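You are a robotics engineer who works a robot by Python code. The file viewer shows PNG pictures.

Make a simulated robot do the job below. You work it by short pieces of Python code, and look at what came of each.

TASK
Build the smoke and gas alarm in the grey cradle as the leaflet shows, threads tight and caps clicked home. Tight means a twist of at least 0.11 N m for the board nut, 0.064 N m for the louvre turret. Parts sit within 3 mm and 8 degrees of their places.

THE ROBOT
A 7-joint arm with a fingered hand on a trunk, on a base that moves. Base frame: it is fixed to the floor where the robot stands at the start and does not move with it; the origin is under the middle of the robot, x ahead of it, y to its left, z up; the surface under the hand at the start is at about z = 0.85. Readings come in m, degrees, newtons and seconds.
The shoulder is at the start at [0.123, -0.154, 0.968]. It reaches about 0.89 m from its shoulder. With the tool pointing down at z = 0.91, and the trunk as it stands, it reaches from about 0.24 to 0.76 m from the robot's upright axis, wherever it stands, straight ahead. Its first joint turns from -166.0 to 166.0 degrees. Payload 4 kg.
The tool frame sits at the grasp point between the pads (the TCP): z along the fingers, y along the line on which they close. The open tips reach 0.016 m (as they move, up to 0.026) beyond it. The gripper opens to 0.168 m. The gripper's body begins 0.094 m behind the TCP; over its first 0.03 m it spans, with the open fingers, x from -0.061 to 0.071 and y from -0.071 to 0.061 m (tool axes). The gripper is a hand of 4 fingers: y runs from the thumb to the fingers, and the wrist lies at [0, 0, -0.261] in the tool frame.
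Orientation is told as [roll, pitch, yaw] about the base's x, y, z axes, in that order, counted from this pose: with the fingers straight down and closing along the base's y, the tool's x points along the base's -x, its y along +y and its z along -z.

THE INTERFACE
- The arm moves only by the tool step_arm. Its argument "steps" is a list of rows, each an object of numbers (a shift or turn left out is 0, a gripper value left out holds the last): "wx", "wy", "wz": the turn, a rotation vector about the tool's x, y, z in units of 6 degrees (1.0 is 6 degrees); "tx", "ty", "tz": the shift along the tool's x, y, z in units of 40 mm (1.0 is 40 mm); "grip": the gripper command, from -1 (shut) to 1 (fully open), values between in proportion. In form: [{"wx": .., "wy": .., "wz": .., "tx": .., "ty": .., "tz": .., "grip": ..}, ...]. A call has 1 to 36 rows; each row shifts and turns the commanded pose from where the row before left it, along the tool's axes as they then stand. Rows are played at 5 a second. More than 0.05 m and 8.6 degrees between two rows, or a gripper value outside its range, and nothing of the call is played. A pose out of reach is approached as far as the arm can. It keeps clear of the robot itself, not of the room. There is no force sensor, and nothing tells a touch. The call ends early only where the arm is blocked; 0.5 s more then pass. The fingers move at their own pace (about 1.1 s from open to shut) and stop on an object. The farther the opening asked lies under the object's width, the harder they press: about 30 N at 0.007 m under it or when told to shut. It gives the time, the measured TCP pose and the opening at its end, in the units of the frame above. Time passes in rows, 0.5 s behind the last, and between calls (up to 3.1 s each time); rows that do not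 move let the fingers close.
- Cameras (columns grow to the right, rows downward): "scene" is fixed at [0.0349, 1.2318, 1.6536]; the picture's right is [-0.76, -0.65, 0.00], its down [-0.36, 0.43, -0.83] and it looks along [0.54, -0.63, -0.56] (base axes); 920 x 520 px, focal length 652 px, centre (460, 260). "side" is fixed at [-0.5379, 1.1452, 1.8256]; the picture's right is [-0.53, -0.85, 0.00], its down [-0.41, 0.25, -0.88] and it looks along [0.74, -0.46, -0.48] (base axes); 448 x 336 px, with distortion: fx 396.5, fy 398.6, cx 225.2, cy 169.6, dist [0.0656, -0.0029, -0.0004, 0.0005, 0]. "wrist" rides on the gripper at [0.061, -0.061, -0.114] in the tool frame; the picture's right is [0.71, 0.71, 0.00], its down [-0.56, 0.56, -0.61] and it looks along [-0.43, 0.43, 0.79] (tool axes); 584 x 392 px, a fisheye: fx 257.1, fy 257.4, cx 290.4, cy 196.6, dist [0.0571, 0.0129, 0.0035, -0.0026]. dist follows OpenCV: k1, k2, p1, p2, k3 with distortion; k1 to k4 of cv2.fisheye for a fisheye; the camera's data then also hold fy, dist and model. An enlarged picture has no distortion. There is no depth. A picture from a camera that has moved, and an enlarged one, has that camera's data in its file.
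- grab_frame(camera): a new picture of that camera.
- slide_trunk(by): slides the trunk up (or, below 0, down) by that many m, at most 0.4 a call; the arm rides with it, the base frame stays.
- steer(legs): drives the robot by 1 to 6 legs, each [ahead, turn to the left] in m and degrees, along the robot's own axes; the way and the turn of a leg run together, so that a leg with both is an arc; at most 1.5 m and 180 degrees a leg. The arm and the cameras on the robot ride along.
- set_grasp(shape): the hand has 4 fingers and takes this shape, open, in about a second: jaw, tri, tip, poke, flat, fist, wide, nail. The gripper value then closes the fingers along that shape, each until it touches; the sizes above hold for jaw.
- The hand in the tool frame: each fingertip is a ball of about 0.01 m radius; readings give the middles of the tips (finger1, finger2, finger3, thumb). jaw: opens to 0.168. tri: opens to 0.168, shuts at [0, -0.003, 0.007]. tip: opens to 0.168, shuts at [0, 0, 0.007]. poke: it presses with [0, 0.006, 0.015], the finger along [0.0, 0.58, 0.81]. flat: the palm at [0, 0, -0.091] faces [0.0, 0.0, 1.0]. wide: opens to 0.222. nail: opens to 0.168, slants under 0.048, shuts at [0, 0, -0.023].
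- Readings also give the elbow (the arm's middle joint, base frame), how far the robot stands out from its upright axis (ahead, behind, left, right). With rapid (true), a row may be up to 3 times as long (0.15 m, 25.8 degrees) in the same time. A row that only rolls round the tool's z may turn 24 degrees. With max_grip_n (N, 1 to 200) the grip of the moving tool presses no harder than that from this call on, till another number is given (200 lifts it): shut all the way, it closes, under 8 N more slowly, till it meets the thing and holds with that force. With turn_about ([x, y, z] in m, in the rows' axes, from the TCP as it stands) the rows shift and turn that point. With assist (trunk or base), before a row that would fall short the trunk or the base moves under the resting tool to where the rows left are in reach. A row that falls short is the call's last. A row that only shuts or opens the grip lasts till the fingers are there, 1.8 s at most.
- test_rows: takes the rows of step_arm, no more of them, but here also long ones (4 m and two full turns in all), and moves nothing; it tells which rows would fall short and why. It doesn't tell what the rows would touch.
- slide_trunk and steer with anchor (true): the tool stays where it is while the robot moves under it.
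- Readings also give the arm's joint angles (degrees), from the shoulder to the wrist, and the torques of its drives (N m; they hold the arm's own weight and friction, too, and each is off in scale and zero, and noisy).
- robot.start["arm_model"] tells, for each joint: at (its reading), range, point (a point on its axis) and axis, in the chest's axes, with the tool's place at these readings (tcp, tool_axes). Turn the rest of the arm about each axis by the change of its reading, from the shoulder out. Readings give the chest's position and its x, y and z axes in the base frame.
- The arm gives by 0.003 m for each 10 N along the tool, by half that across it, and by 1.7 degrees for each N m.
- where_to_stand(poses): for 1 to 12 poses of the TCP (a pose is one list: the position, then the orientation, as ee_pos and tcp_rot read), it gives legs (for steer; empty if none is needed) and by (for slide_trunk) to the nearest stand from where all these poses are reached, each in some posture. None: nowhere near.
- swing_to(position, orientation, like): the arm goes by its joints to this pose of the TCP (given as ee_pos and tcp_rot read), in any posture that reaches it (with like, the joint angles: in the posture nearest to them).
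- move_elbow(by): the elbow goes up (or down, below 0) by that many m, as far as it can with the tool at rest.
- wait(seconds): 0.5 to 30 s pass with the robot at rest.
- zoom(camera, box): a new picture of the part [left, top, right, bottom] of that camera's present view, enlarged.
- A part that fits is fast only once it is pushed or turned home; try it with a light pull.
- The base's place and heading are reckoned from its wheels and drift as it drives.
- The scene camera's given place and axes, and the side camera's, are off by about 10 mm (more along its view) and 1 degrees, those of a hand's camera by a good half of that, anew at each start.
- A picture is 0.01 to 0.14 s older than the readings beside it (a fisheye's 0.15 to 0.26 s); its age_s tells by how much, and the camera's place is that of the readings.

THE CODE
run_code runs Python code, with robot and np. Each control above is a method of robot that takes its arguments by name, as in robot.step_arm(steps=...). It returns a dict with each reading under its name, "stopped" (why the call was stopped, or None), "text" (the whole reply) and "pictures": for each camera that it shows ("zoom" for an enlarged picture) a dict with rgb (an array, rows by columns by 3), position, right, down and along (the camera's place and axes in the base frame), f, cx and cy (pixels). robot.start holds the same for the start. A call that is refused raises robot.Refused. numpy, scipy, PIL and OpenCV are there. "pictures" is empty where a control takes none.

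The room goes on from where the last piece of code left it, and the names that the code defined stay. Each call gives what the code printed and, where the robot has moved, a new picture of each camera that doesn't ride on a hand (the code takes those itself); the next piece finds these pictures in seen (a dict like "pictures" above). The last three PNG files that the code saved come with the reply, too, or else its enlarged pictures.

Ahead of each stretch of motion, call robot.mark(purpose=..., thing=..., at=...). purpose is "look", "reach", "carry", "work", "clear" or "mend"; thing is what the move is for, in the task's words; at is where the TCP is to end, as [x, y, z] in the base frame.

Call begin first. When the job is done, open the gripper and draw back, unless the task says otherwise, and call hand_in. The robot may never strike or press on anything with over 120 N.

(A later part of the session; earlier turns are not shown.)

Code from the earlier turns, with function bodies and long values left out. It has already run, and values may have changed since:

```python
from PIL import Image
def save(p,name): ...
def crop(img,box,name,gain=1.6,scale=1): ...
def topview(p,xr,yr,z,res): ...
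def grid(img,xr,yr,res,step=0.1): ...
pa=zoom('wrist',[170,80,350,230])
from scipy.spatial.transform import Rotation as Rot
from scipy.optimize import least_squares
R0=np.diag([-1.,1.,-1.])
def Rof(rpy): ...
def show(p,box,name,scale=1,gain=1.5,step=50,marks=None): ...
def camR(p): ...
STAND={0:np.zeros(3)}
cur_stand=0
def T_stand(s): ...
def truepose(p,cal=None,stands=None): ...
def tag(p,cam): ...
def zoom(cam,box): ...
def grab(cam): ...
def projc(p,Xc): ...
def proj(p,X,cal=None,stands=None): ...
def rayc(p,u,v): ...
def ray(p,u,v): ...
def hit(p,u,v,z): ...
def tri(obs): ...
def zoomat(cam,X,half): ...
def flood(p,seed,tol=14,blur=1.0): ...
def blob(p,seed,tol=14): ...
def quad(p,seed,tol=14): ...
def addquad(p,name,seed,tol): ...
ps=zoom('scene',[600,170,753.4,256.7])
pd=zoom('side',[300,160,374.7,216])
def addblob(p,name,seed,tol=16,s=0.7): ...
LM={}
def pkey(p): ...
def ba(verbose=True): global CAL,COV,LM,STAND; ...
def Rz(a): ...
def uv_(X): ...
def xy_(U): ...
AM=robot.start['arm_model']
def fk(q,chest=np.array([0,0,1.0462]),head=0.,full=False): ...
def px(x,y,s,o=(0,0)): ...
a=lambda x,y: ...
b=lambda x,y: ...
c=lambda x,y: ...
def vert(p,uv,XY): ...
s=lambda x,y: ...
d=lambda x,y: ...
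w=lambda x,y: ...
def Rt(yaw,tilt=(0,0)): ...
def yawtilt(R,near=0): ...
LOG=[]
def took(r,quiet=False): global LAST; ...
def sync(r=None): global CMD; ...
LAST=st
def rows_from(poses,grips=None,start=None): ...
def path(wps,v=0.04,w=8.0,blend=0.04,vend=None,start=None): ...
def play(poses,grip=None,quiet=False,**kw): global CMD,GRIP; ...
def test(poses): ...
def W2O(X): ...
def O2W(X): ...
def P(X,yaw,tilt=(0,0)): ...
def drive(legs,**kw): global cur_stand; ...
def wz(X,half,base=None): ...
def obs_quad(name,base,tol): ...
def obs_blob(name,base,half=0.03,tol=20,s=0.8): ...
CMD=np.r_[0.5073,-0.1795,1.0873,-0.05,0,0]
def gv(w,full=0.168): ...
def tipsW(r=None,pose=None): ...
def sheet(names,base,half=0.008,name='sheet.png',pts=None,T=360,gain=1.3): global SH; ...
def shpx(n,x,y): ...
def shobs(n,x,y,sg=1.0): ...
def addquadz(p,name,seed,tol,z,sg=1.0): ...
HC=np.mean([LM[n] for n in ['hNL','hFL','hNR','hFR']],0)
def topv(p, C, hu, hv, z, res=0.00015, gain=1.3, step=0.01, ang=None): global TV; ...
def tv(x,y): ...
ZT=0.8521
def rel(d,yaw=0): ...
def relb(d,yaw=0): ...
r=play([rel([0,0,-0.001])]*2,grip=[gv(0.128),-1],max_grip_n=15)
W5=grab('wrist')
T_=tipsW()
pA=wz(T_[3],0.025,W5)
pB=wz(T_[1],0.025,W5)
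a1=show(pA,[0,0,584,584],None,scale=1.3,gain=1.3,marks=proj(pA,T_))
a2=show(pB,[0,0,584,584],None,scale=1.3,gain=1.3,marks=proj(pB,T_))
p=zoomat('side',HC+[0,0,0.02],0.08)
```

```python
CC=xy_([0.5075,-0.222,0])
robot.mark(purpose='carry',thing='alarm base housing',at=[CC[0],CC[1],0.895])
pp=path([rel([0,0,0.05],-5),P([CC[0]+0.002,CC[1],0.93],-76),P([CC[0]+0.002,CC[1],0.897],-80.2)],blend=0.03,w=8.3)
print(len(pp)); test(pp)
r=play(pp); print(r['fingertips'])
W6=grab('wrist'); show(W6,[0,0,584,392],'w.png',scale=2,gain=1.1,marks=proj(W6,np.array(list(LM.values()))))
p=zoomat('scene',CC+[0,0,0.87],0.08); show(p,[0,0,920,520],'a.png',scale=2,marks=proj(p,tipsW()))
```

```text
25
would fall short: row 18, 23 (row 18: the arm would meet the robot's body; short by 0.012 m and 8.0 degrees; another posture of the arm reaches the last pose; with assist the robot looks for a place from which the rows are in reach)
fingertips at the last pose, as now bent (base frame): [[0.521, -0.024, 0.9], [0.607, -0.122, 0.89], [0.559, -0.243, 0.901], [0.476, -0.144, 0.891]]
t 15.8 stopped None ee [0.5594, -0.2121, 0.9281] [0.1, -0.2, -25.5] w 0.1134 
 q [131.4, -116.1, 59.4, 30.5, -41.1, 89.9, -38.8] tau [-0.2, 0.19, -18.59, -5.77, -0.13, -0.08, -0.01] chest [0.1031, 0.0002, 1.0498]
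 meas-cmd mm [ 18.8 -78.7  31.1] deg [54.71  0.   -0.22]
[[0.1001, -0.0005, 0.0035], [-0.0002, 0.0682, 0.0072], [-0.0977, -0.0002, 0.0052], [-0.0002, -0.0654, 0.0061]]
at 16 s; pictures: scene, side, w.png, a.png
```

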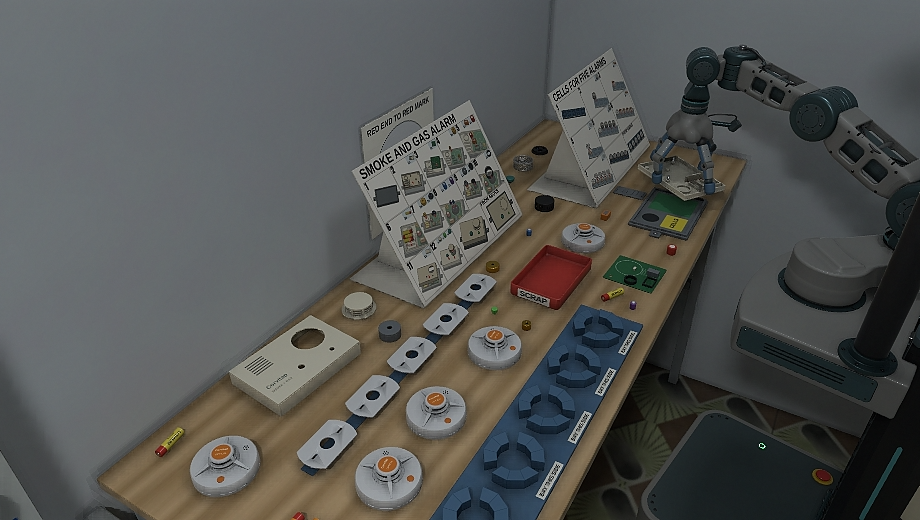

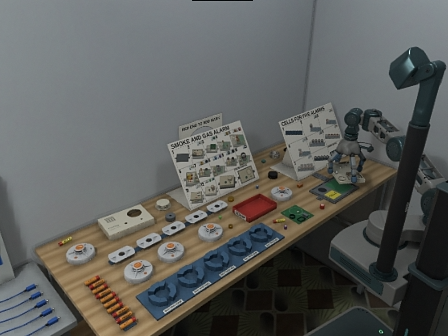

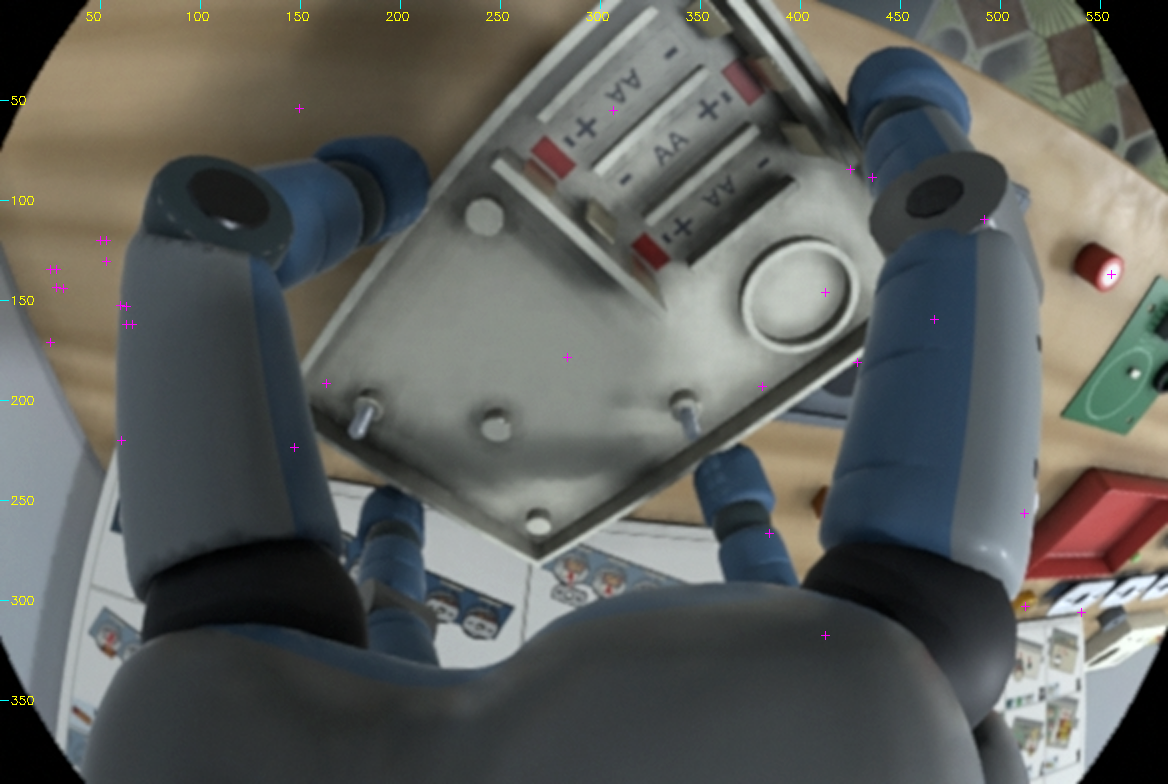

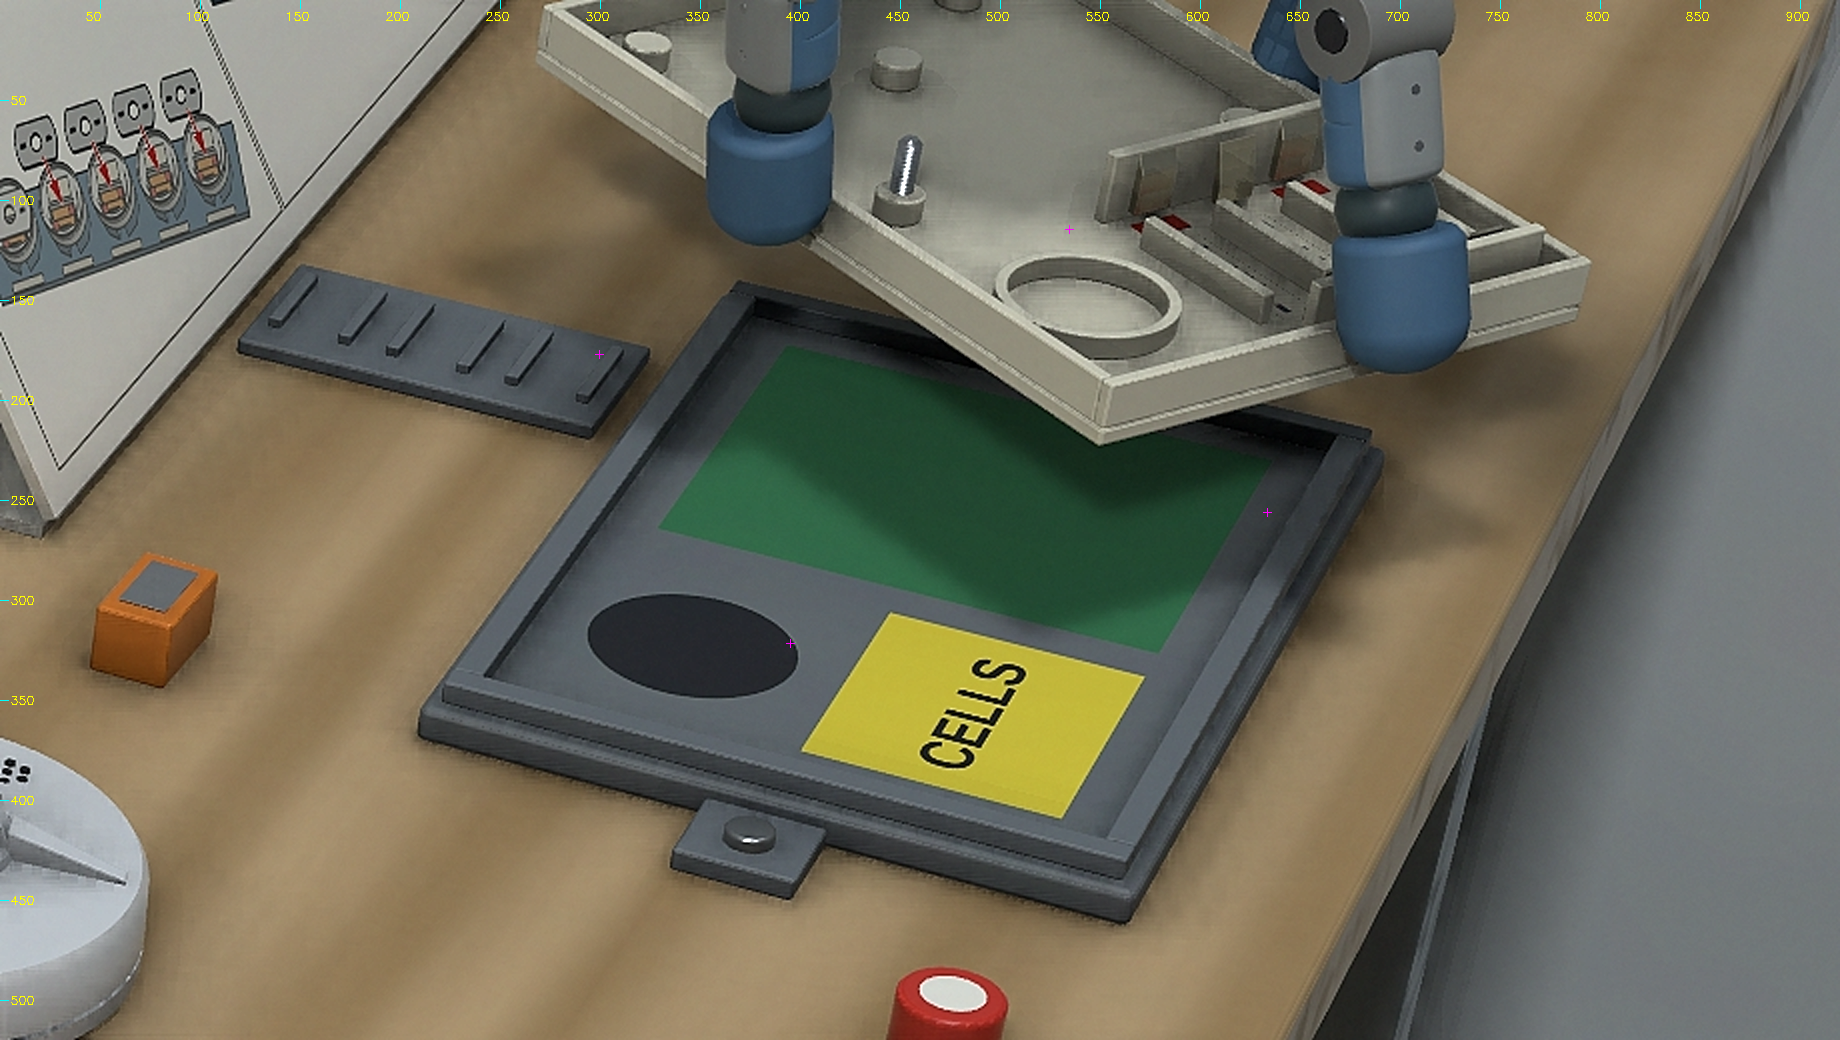

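```python
print(LOG[-1]['text'][:600])
sync()
def base_state(r=None):
    r=r or LAST; ax=np.array(r['chest axes']); return np.array(r['chest position']),r['robot x, y, heading'][2]
def ik(pose,q0,fix={},chest=None,head=None):
    c,h=base_state(); chest=c if chest is None else chest; head=h if head is None else head
    Rg=Rt(pose[3],pose[4:6]); free=[i for i in range(7) if i not in fix]; rg=np.array(AM['range'])
    def mk(x):
        q=np.array(q0,float); q[free]=x
        for i in fix: q[i]=fix[i]
        return q
    def f(x):
        X,R=fk(mk(x),chest,head); return np.r_[(X-pose[:3])*1000,np.degrees(Rot.from_matrix(Rg.T@R).as_rotvec())*5,(x-np.array(q0)[free])*0.002]
    s=least_squares(f,np.clip(np.array(q0,float)[free],rg[free,0]+.01,rg[free,1]-.01),bounds=(rg[free,0],rg[free,1]))
    return mk(s.x),np.abs(s.fun[:6]).max()
q=np.array(LAST['joint angles']); print(fk(q,*base_state())[0])
tgt=P([CC[0]+0.002,CC[1],0.935],-80.2)
box=np.array([[sx*.09,sy*.06,.018] for sx in(1,-1) for sy in(1,-1)])
for j1 in [40,60,80,100]:
    qb,e=ik(tgt,[j1,-70,10,110,0,60,0],fix={0:j1}); 
    zs=[];ti=[]
    for t in np.linspace(0,1,11):
        X,R=fk(q+(qb-q)*t,*base_state()); zs.append((X+box@R.T)[:,2].min()); ti.append(np.r_[X,np.linalg.norm(yawtilt(R)[1])])
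    print(qb.round(1),round(e,2),'low',np.round(min(zs),3),'mid',ti[5].round(3))
```

```text
time_s: 15.8
ee_pos: [0.5594, -0.2121, 0.9281]
tcp_rot: [0.1, -0.2, -25.5]
grip_width: 0.1134
shape: tip
fingertips: [[0.1001, -0.0005, 0.0035], [-0.0002, 0.0682, 0.0072], [-0.0977, -0.0002, 0.0052], [-0.0002, -0.0654, 0.0061]]
joint angles: [131.4, -116.1, 59.4, 30.5, -41.1, 89.9, -38.8]
joint torques: [-0.2, 0.19, -18.59, -5.77, -0.13, -0.08, -0.01]
elbow: [0.2851, -0.1875, 1.1549]
out of reach, approached as far as the arm can: row 18 (row 18: the arm would meet the robot's body; short by 0.013 m and 8.0 degrees)
joints allow a turn about the tool's z of: [0.0, -170.0]
trunk travel left (do
[ 0.55983824 -0.21425752  0.92807162]
[ 40.  -34.4 -10.2 131.6  -0.   58.6 -15.7] 0.0 low 0.91 mid [ 0.596 -0.194  0.972  5.531]
[ 60.  -62.4  -1.  122.   -0.   59.   -7.7] 0.0 low 0.91 mid [ 0.585 -0.166  0.961  5.469]
[ 80.  -85.2  10.3 108.3  -0.   61.4  -4.8] 0.0 low 0.91 mid [ 0.578 -0.153  0.95   5.053]
[ 100.  -104.5   22.1   91.9   -0.    66.    -5.6] 0.0 low 0.91 mid [ 0.571 -0.152  0.942  4.244]
at 16 s; pictures: none, as the robot has not moved
```

```python
def rpy_of(pose): return Rot.from_matrix(Rt(pose[3],pose[4:6])@R0).as_euler('xyz',degrees=True)
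def swing(pose,q):
    global CMD
    r=took(robot.swing_to(position=[float(x) for x in pose[:3]],orientation=[float(x) for x in rpy_of(pose)],like=[float(x) for x in q])); CMD=np.array(pose); 
    y,t=yawtilt(Rof(r['tcp_rot']),CMD[3]); print(' meas-cmd mm',((np.array(r['ee_pos'])-CMD[:3])*1000).round(1),'deg',np.round(np.r_[y,t]-CMD[3:],2)); return r
_play=play
def play(poses,grip=None,check=True,**kw):
    if check:
        t=robot.test_rows(steps=rows_from(poses[:36]))
        if 'every row is in reach' not in t['text']: raise RuntimeError(t['text'])
    r=_play(poses,grip,**kw)
    if 'out of reach' in r['text'] or r['stopped']: print('!!!',r['text']); sync(); raise RuntimeError('short')
    return r
tgt=P([CC[0]+0.002,CC[1],0.925],-80.2)
qb,e=ik(tgt,[55,-60,0,120,0,60,0],fix={0:55}); print(qb)
robot.mark(purpose='carry',thing='alarm base housing',at=[CC[0],CC[1],0.925])
r=swing(tgt,qb); print(r['fingertips'])
W6=grab('wrist'); show(W6,[0,0,584,392],'w.png',scale=2,gain=1.1,marks=proj(W6,np.array(list(LM.values()))))
```

```text
[ 5.50000000e+01 -5.59186189e+01 -2.56832631e+00  1.25976890e+02
 -4.94753497e-03  5.65995949e+01 -9.15511438e+00]
t 19.3 stopped None ee [0.5387, -0.137, 0.9275] [0.3, -0.1, -80.1] w 0.1134 
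 q [72.8, -77.0, 7.0, 114.6, 0.1, 58.2, -5.9] tau [12.23, -12.24, -0.18, -11.98, 0.08, 0.1, 0.16] chest [0.1006, 0.0, 1.0497]
 meas-cmd mm [-1.9 -3.6  2.5] deg [ 0.11 -0.05 -0.31]
[[0.1001, -0.0005, 0.0035], [-0.0002, 0.0682, 0.0072], [-0.0977, -0.0002, 0.0052], [-0.0002, -0.0654, 0.0061]]
at 19 s; pictures: scene, side, w.png
```

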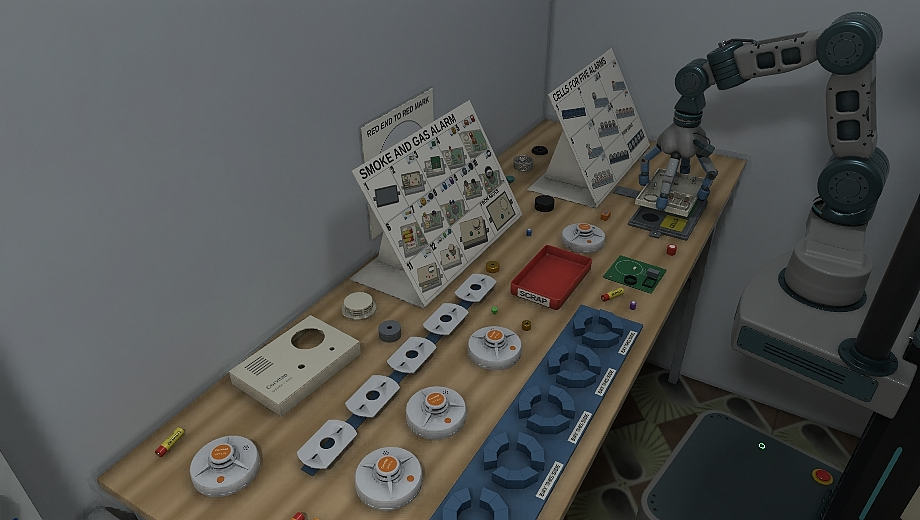

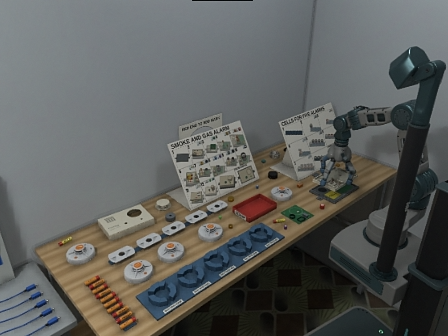

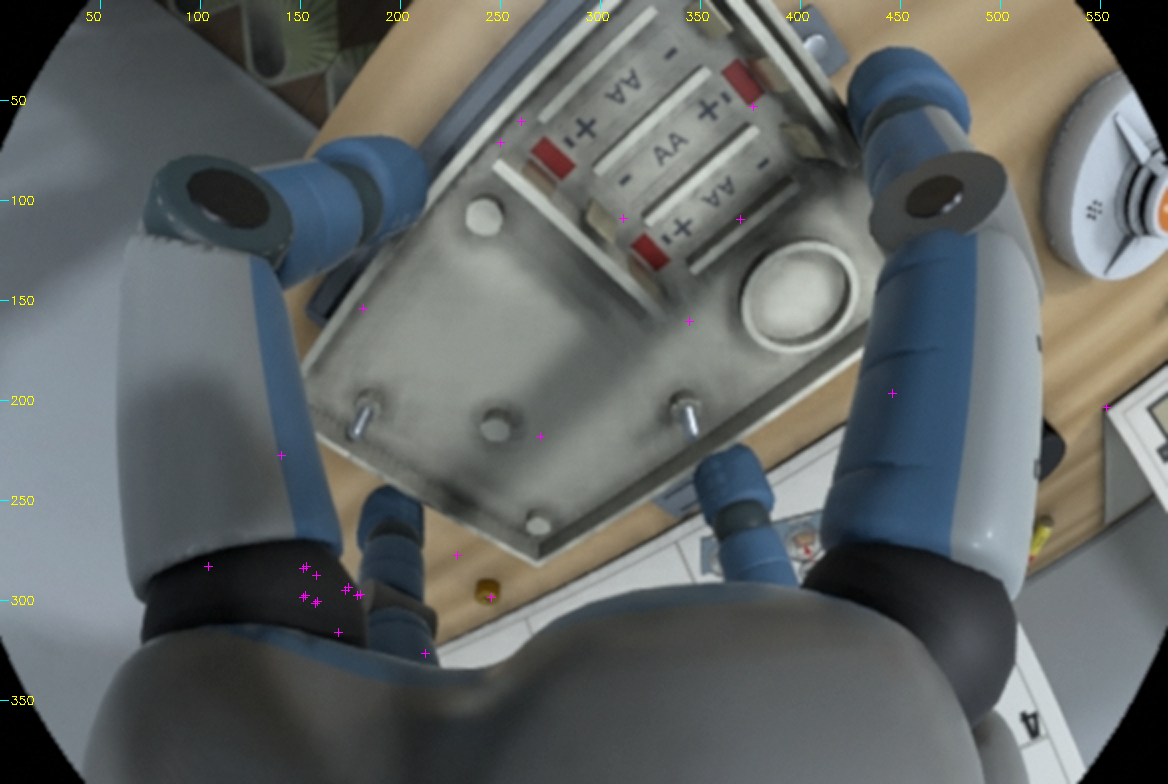

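```python
r=robot.grab_frame(camera='wrist'); print(r['text']); W6=tag(r['pictures']['wrist'],'wrist'); print(W6['position'])
pC3=zoom('wrist',[495,240,545,295]); show(pC3,[0,0,584,584],'c.png',scale=1.5,gain=1.2)
p=zoomat('scene',CC+[0,0,0.885],0.08); show(p,[150,0,800,520],'a.png',scale=2.5); pS6=p
```

```text
taken
[ 0.469  -0.0874  1.0411]
at 19 s; pictures: c.png, a.png
```

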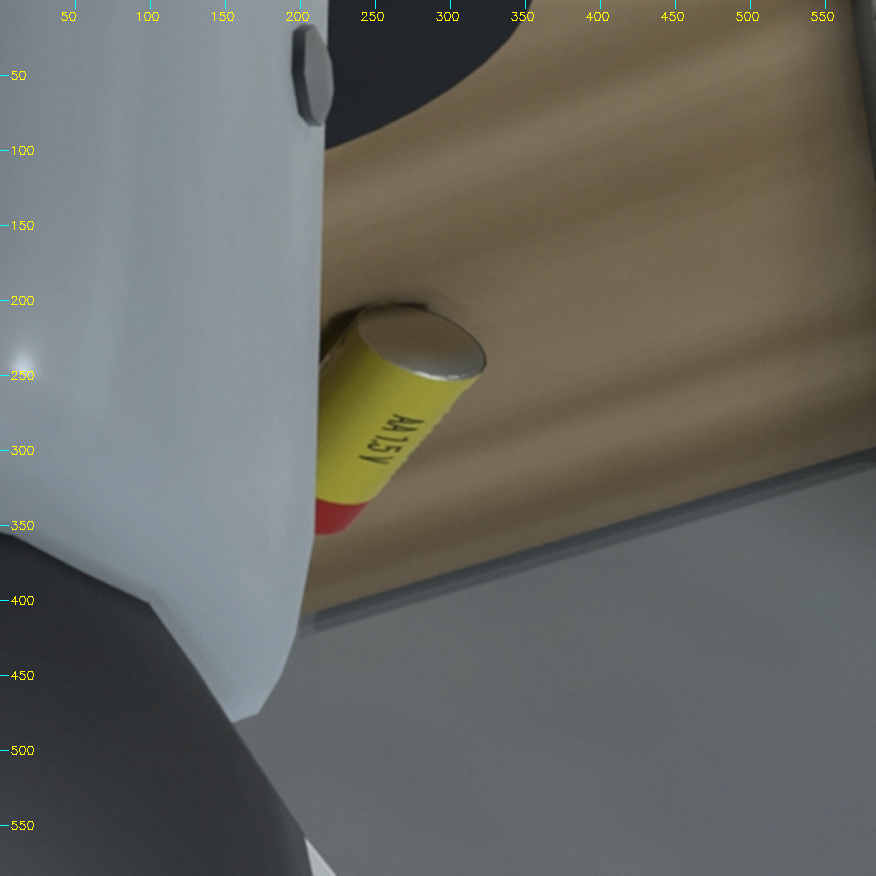

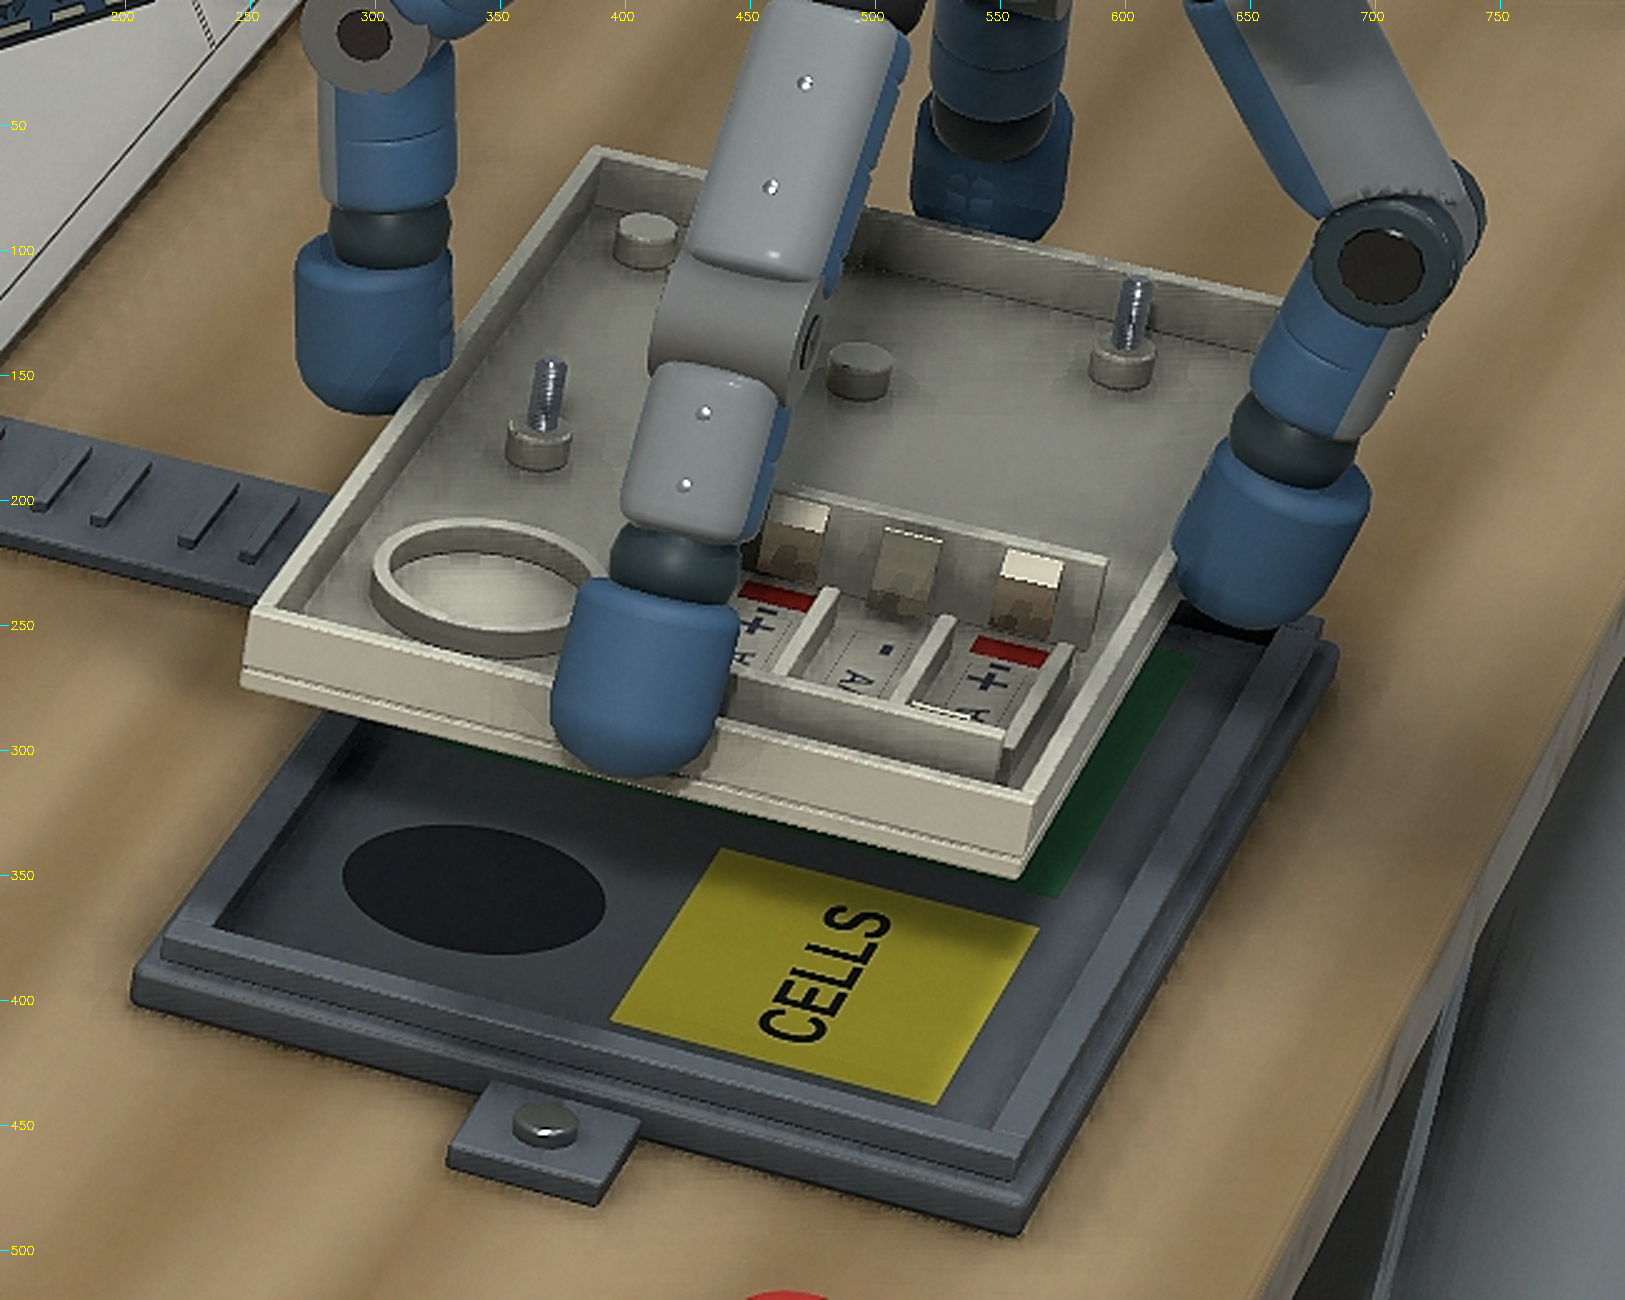

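```python
C3a=hit(pC3,421/1.5,343/1.5,ZT+0.007); C3b=hit(pC3,330/1.5,500/1.5,ZT+0.007); print('C3',uv_(C3a),uv_(C3b))
def fitpose(model,obs,x0=np.zeros(6),sig=(1,1,1,1,1,1),c=None):
    # model: name->XYZ ; obs: list (name,view,uv); returns R,t about centre c
    c=np.mean(list(model.values()),0) if c is None else c
    def T(x,X): return Rot.from_rotvec(x[3:]).apply(X-c)+c+x[:3]
    def f(x): return np.concatenate([proj(p,T(x,model[n]))-uv for n,p,uv in obs]+[(x-x0)/np.array(sig)])
    s=least_squares(f,x0,x_scale=1e-3); return s.x,s.fun[:-6].reshape(-1,2)
HM={n:LM[n].copy() for n in LM if n[0] in 'hr' and n!='red'}
ob=[(n,)+shpx(n,*xy) for n,xy in dict(hNL=(227,183),r2NL=(582,182),r2FL=(941,183),r3NR=(1300,185),r3FR=(220,544),r1NR=(581,544),r1FR=(942,545)).items()]
x,e=fitpose(HM,ob,c=HC,sig=(.01,.01,.001,.005,.005,.05)); print(uv_(x[:3]*1000),np.degrees(x[3:]),e.round(1).tolist())
o,R=truepose(W5); Hc=R.T@(HC+x[:3]-o); HRc=R.T@Rot.from_rotvec(x[3:]).as_matrix()
o,R=truepose(W6); print('housing now',uv_(o+R@Hc),np.degrees(Rot.from_matrix(R@HRc@Rz(np.pi)).as_rotvec()))
print('tcp from cam',uv_(O2W(W6['position']-Rt(CMD[3])@[0.0606,-0.0606,-0.114])),uv_(O2W(CMD[:3])))
r=play(path([rel([0,0,-0.034])],v=0.015))
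W7=grab('wrist'); show(W7,[0,0,584,392],'w.png',scale=2,gain=1.1)
o,R=truepose(W7); print('housing now',uv_(o+R@Hc),np.degrees(Rot.from_matrix(R@HRc@Rz(np.pi)).as_rotvec()))
p=zoomat('scene',CC+[0,0,0.87],0.08); show(p,[180,60,740,500],'a.png',scale=3); pS7=p
```

```text
C3 [ 0.91166696 -0.09935223  0.8591    ] [ 0.95935997 -0.11986571  0.8591    ]
[-1.42177968 -1.22269183  0.21152832] [-0.08428495 -0.04391333  0.09843705] [[-0.3, 0.0], [-0.3, 0.4], [0.0, -0.6], [0.3, -0.2], [-0.1, 0.7], [0.7, 0.2], [-0.4, -0.5]]
housing now [ 0.50945753 -0.22288968  0.92276246] [ 0.02723288 -0.24527347  0.24329699]
tcp from cam [ 0.50733692 -0.22543196  0.9271    ] [ 0.50947082 -0.22234042  0.925     ]
t 20.6 stopped None ee [0.5403, -0.133, 0.8901] [0.0, -0.2, -80.2] w 0.1132 
 q [56.8, -58.3, 2.3, 127.8, 0.3, 49.8, -8.7] tau [0.2, -0.05, -8.31, -5.21, -0.02, -0.05, 0.03] chest [0.1013, -0.0013, 1.0476]
 meas-cmd mm [-0.3  0.4 -0.9] deg [ 0.01 -0.2  -0.03]
housing now [ 0.51103504 -0.21955395  0.88764884] [-0.23945849  0.10237748  0.25022121]
at 21 s; pictures: scene, side, w.png, a.png
```

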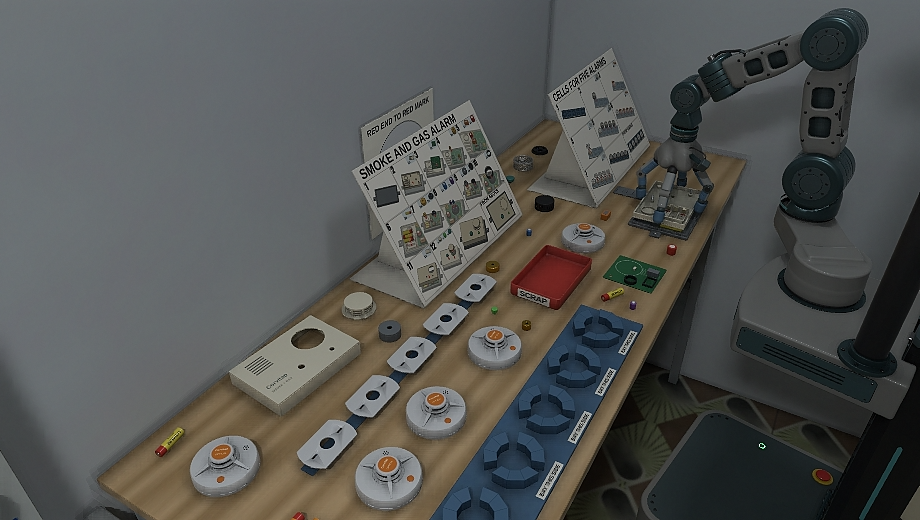

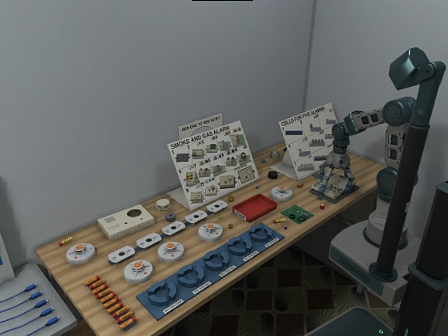

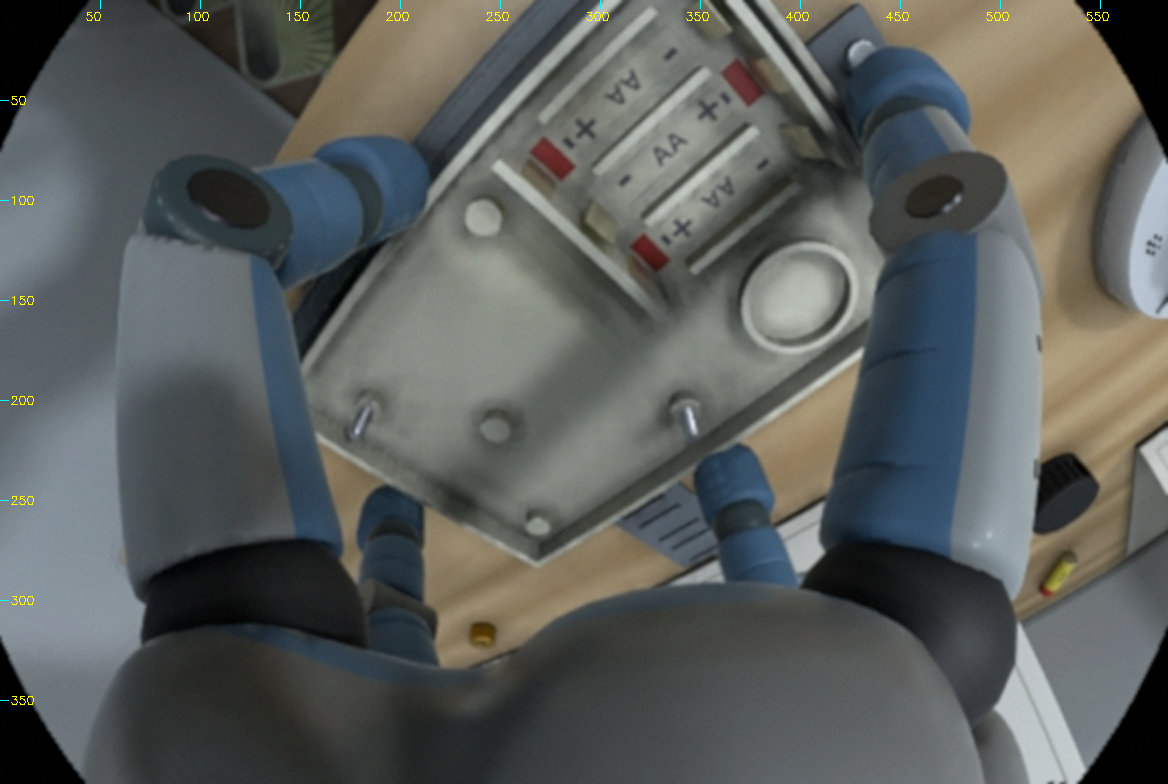

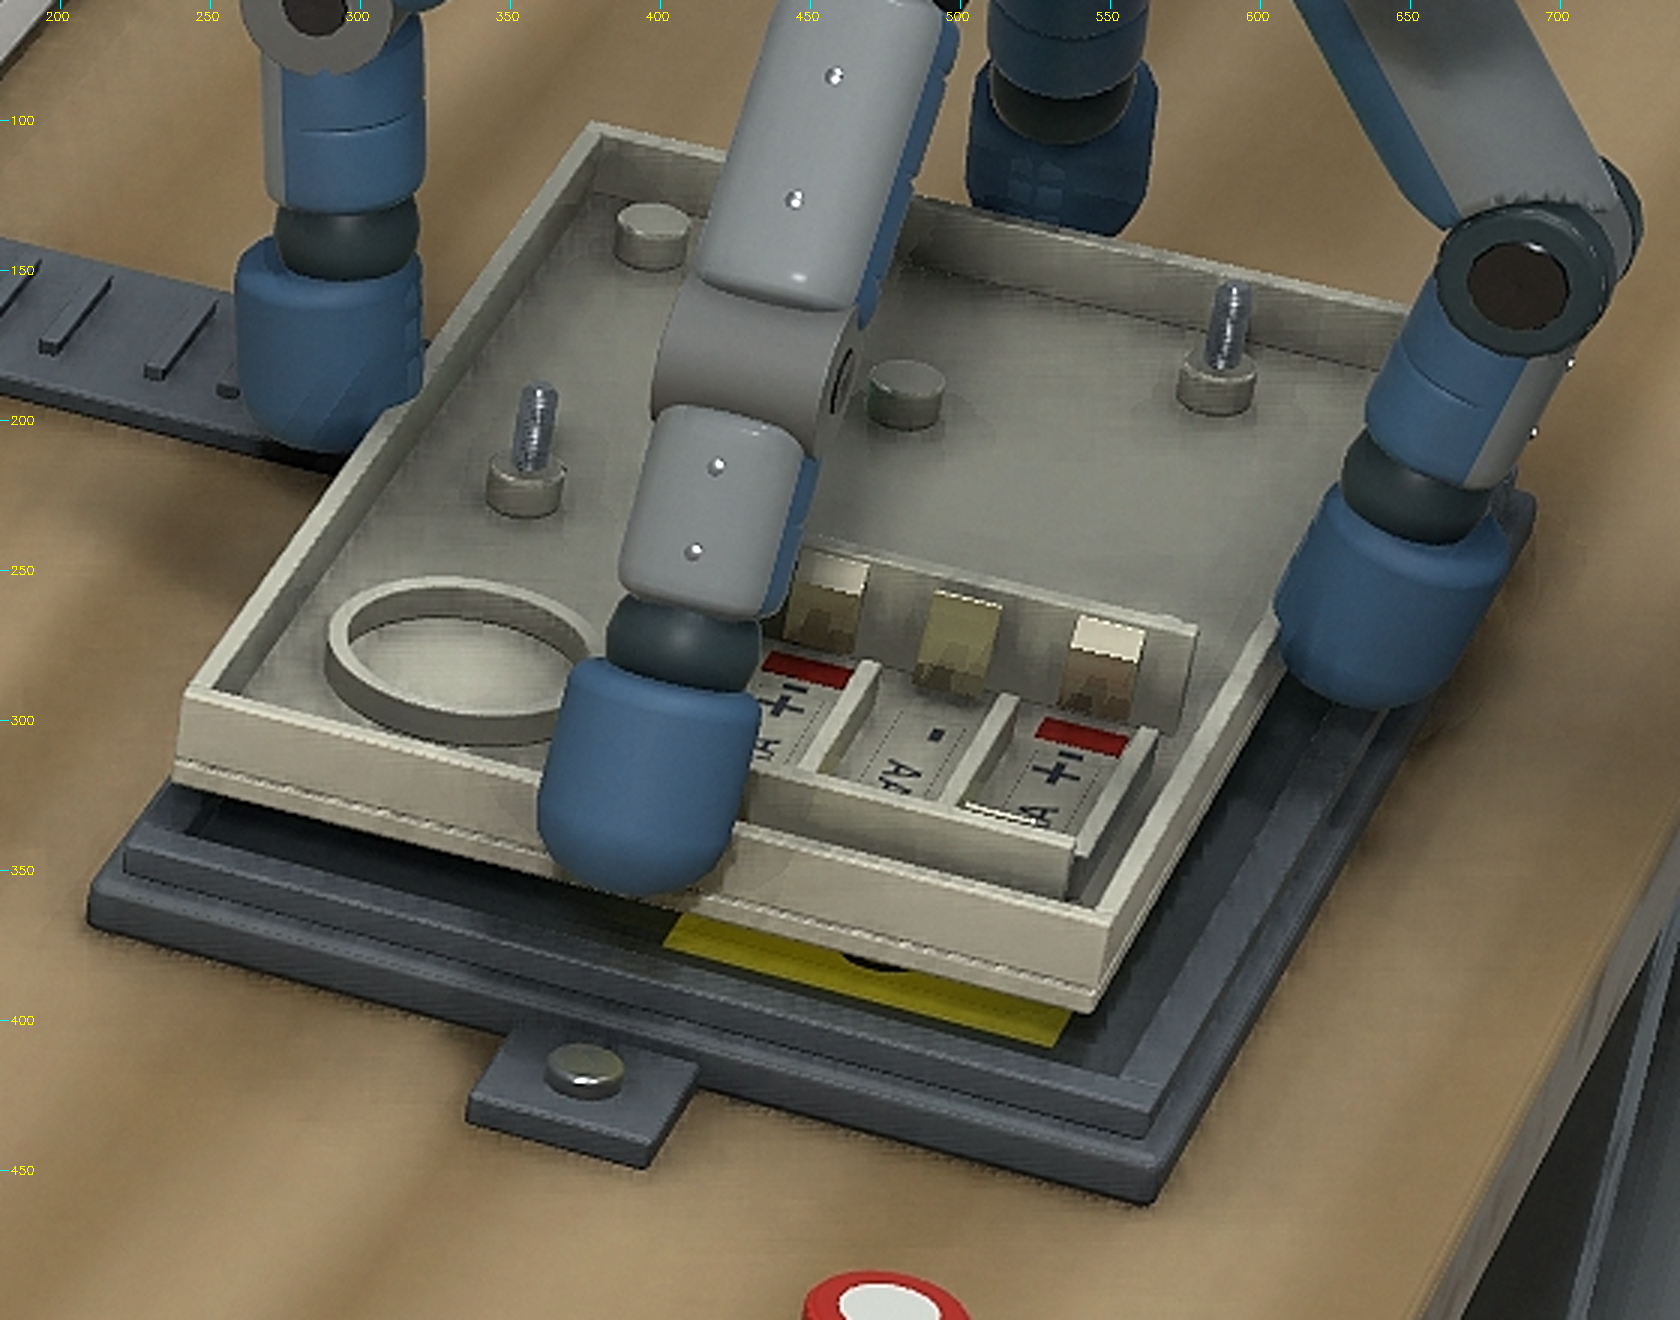

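```python
a=lambda x,y:px(x,y,3,(180,60))
for n,u in dict(oFL=(124,840),oNL=(1150,1103),iFL=(185,833),iNL=(1118,1077)).items(): print(n,uv_(hit(pS7,*a(*u),0.8636)).round(4))
for z in [0.886,0.887]:
  for n,u in dict(FL=(185,693),NL=(1109,919),FR=(593,122)).items(): print(z,n,uv_(hit(pS7,*a(*u),z)).round(4))
for n,u in dict(t1=(467,1102),t2=(649,1146),bolt=(586,1066)).items(): print(n,uv_(hit(pS7,*a(*u),0.856)).round(4))
s=lambda x,y:px(x,y,1.5); d=lambda x,y:px(x,y,3); w=lambda x,y:px(x,y,2)
CR={}
for n,o in dict(outNL=[(ps,s(779,590)),(pd,d(626,737)),(pa,w(1017,691))],outFR=[(ps,s(490,155)),(pd,d(620,283)),(pa,w(121,682))],outNR=[(ps,s(963,265)),(pd,d(1050,468)),(pa,w(335,254))],outFL=[(ps,s(268,458)),(pd,d(189,530)),(pa,w(735,997))],
  tabN=[(ps,s(530,606)),(pd,d(379,708)),(pa,w(956,852))],tabF=[(ps,s(440,585)),(pd,d(302,679)),(pa,w(909,905))]).items():
    X,e=tri(o); CR[n]=X; print(n,uv_(X).round(4),np.array(e))
p=zoom('wrist',[195,0,445,110]); pW7=p
Image.fromarray(topv(p,[0.49,-0.16],0.065,0.06,0.8636,res=0.0001)).save('a.png')
pC3b=zoom('wrist',[505,262,555,312]); show(pC3b,[0,0,584,584],'c.png',scale=1.5,gain=1.2)
sheet(['N1','L1BR','tabN','tabF'],W7,pts=CR)
```

```text
oFL [ 0.5743 -0.1265  0.8636]
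oNL [ 0.4415 -0.1283  0.8636]
iFL [ 0.568  -0.1322  0.8636]
iNL [ 0.4466 -0.1325  0.8636]
0.886 FL [ 0.57   -0.1285  0.886 ]
0.886 NL [ 0.4516 -0.1315  0.886 ]
0.886 FR [ 0.572  -0.3115  0.886 ]
0.887 FL [ 0.5695 -0.1268  0.887 ]
0.887 NL [ 0.4513 -0.1297  0.887 ]
0.887 FR [ 0.5715 -0.3095  0.887 ]
t1 [ 0.5186 -0.0982  0.856 ]
t2 [ 0.4955 -0.0994  0.856 ]
bolt [ 0.5081 -0.1142  0.856 ]
outNL [ 0.44   -0.1253  0.8633] [1.15 0.71 0.17]
outFR [ 0.5732 -0.3179  0.8626] [0.81 1.45 0.2 ]
outNR [ 0.441  -0.3176  0.8635] [0.96 0.28 0.1 ]
outFL [ 0.5731 -0.1249  0.8629] [0.5  0.58 0.1 ]
tabN [ 0.4948 -0.1006  0.8554] [0.93 1.28 0.18]
tabF [ 0.5183 -0.0994  0.855 ] [0.24 0.39 0.02]
at 21 s; pictures: a.png, c.png, sheet.png
```

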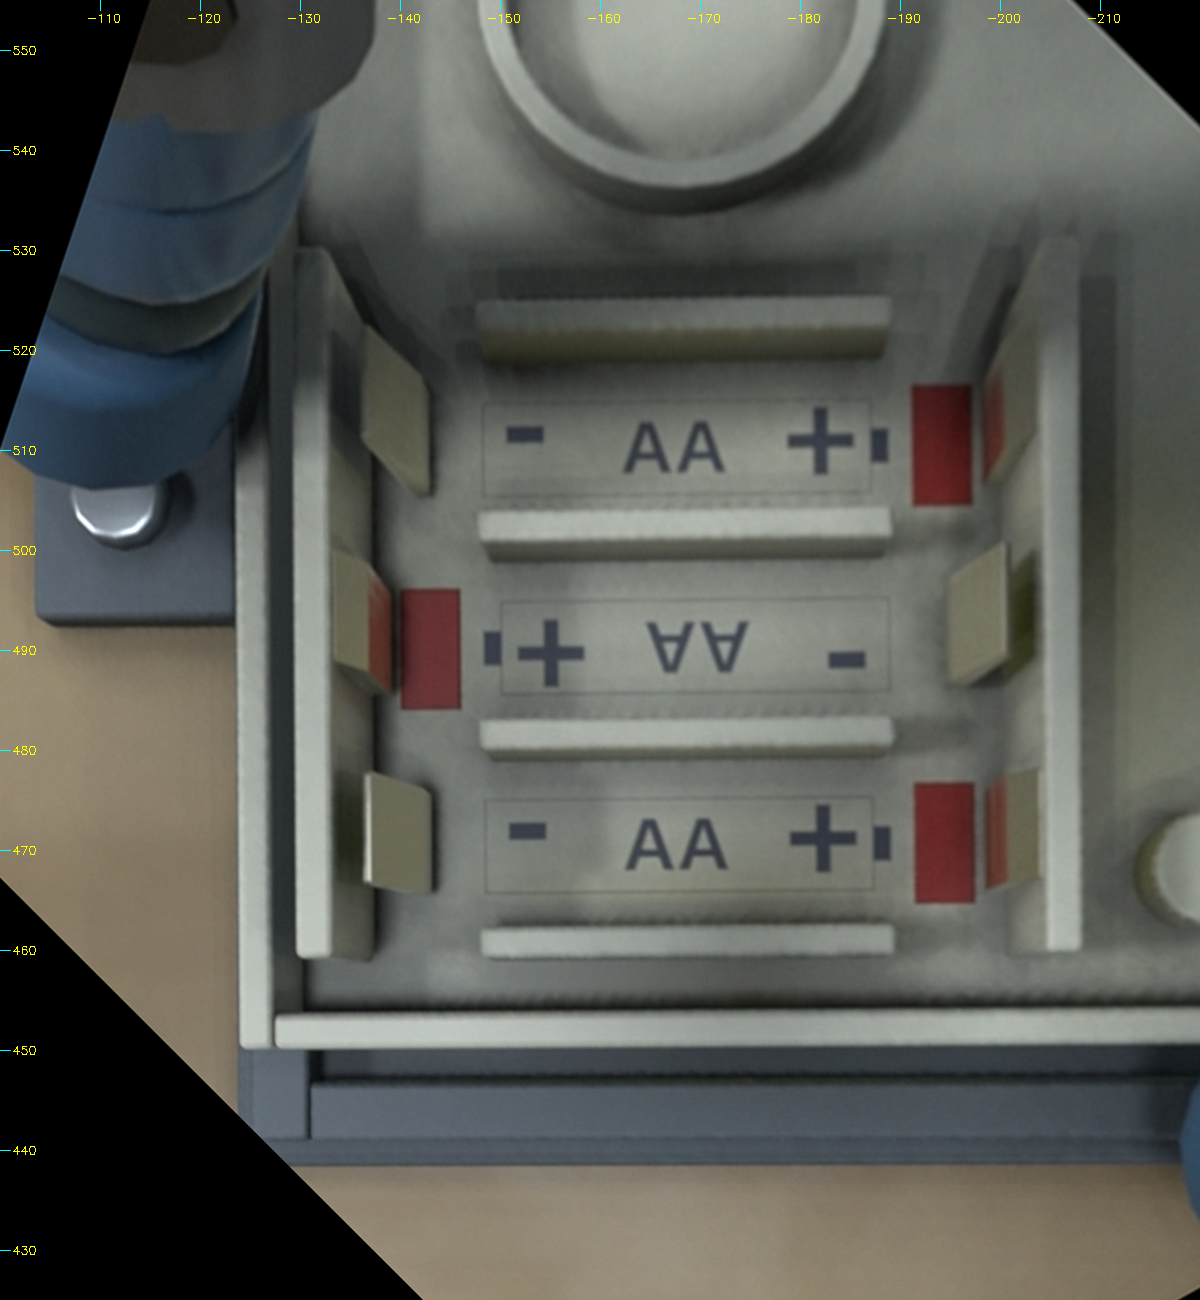

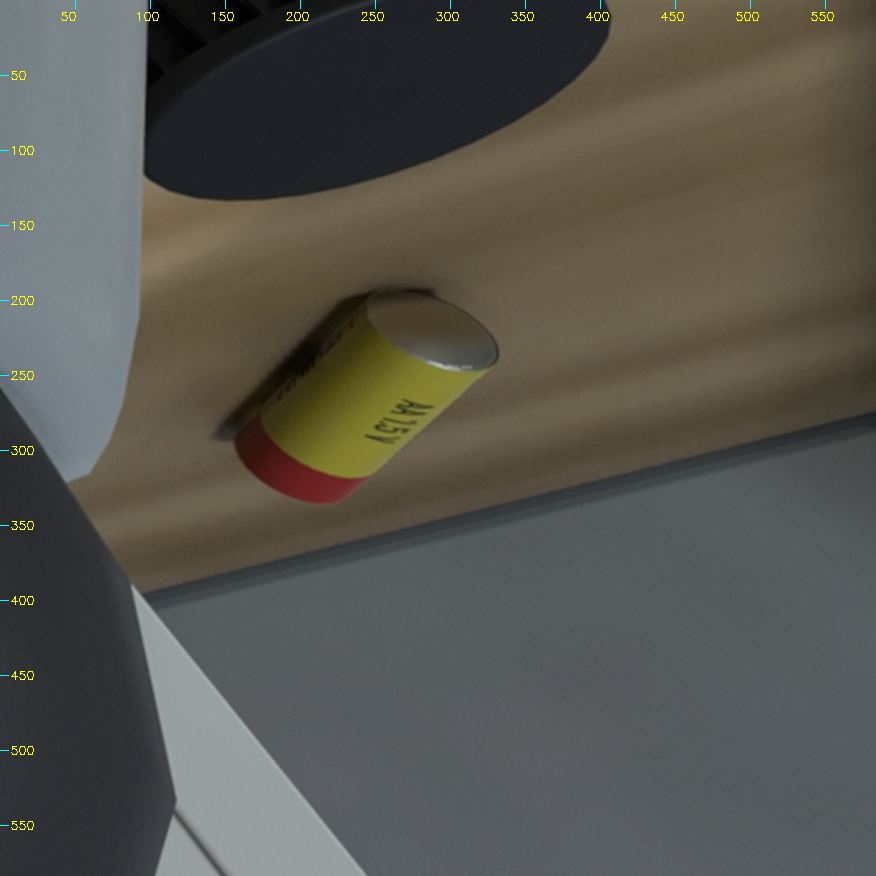

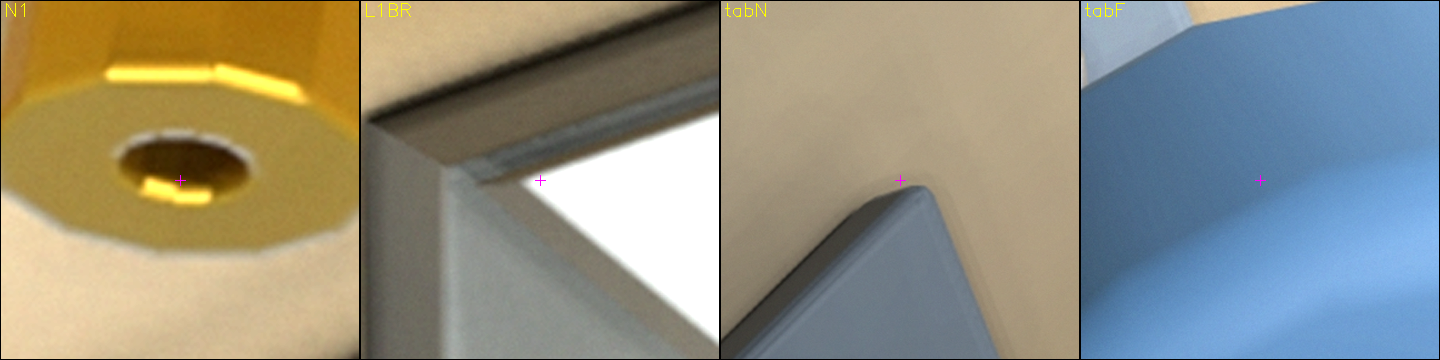

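```python
C3a=hit(pC3b,433/1.5,330/1.5,ZT+0.007); C3b=hit(pC3b,300/1.5,460/1.5,ZT+0.007); print('C3',uv_(C3a),uv_(C3b))
robot.mark(purpose='carry',thing='alarm base housing',at=[CC[0],CC[1],0.879])
r=play([relb([-0.003,-0.0015,-0.003]),relb([-0.0039,-0.002,-0.006]),relb([-0.0039,-0.002,-0.009]),relb([-0.0039,-0.002,-0.011]),relb([-0.0039,-0.002,-0.0125])]); print(r['fingertips'])
W8=grab('wrist')
o,R=truepose(W8); print('housing now',uv_(o+R@Hc),np.degrees(Rot.from_matrix(R@HRc@Rz(np.pi)).as_rotvec()))
p=zoomat('scene',CC+[0,0,0.87],0.08); show(p,[180,60,740,500],'a.png',scale=3)
p=zoom('wrist',[195,0,445,110]); Image.fromarray(topv(p,[0.48,-0.16],0.05,0.06,0.8636,res=0.0001)).save('b.png')
```

```text
C3 [ 0.90477886 -0.09759442  0.8591    ] [ 0.94524833 -0.12082425  0.8591    ]
t 21.8 stopped None ee [0.5366, -0.1351, 0.8807] [0.0, -0.2, -80.1] w 0.1132 
 q [57.2, -58.4, 3.2, 129.3, 0.3, 47.4, -9.1] tau [0.18, -0.06, -7.1, -4.21, 0.22, -0.13, 0.02] chest [0.1011, -0.0013, 1.0477]
 meas-cmd mm [-0.5  0.9  2.2] deg [ 0.11 -0.2  -0.03]
[[0.1001, -0.0005, 0.0035], [-0.0002, 0.0682, 0.0072], [-0.0977, -0.0002, 0.0052], [-0.0002, -0.0654, 0.0061]]
housing now [ 0.50717754 -0.22085168  0.87517381] [-0.25911297  0.01474045  0.17414738]
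at 22 s; pictures: scene, side, a.png, b.png
```

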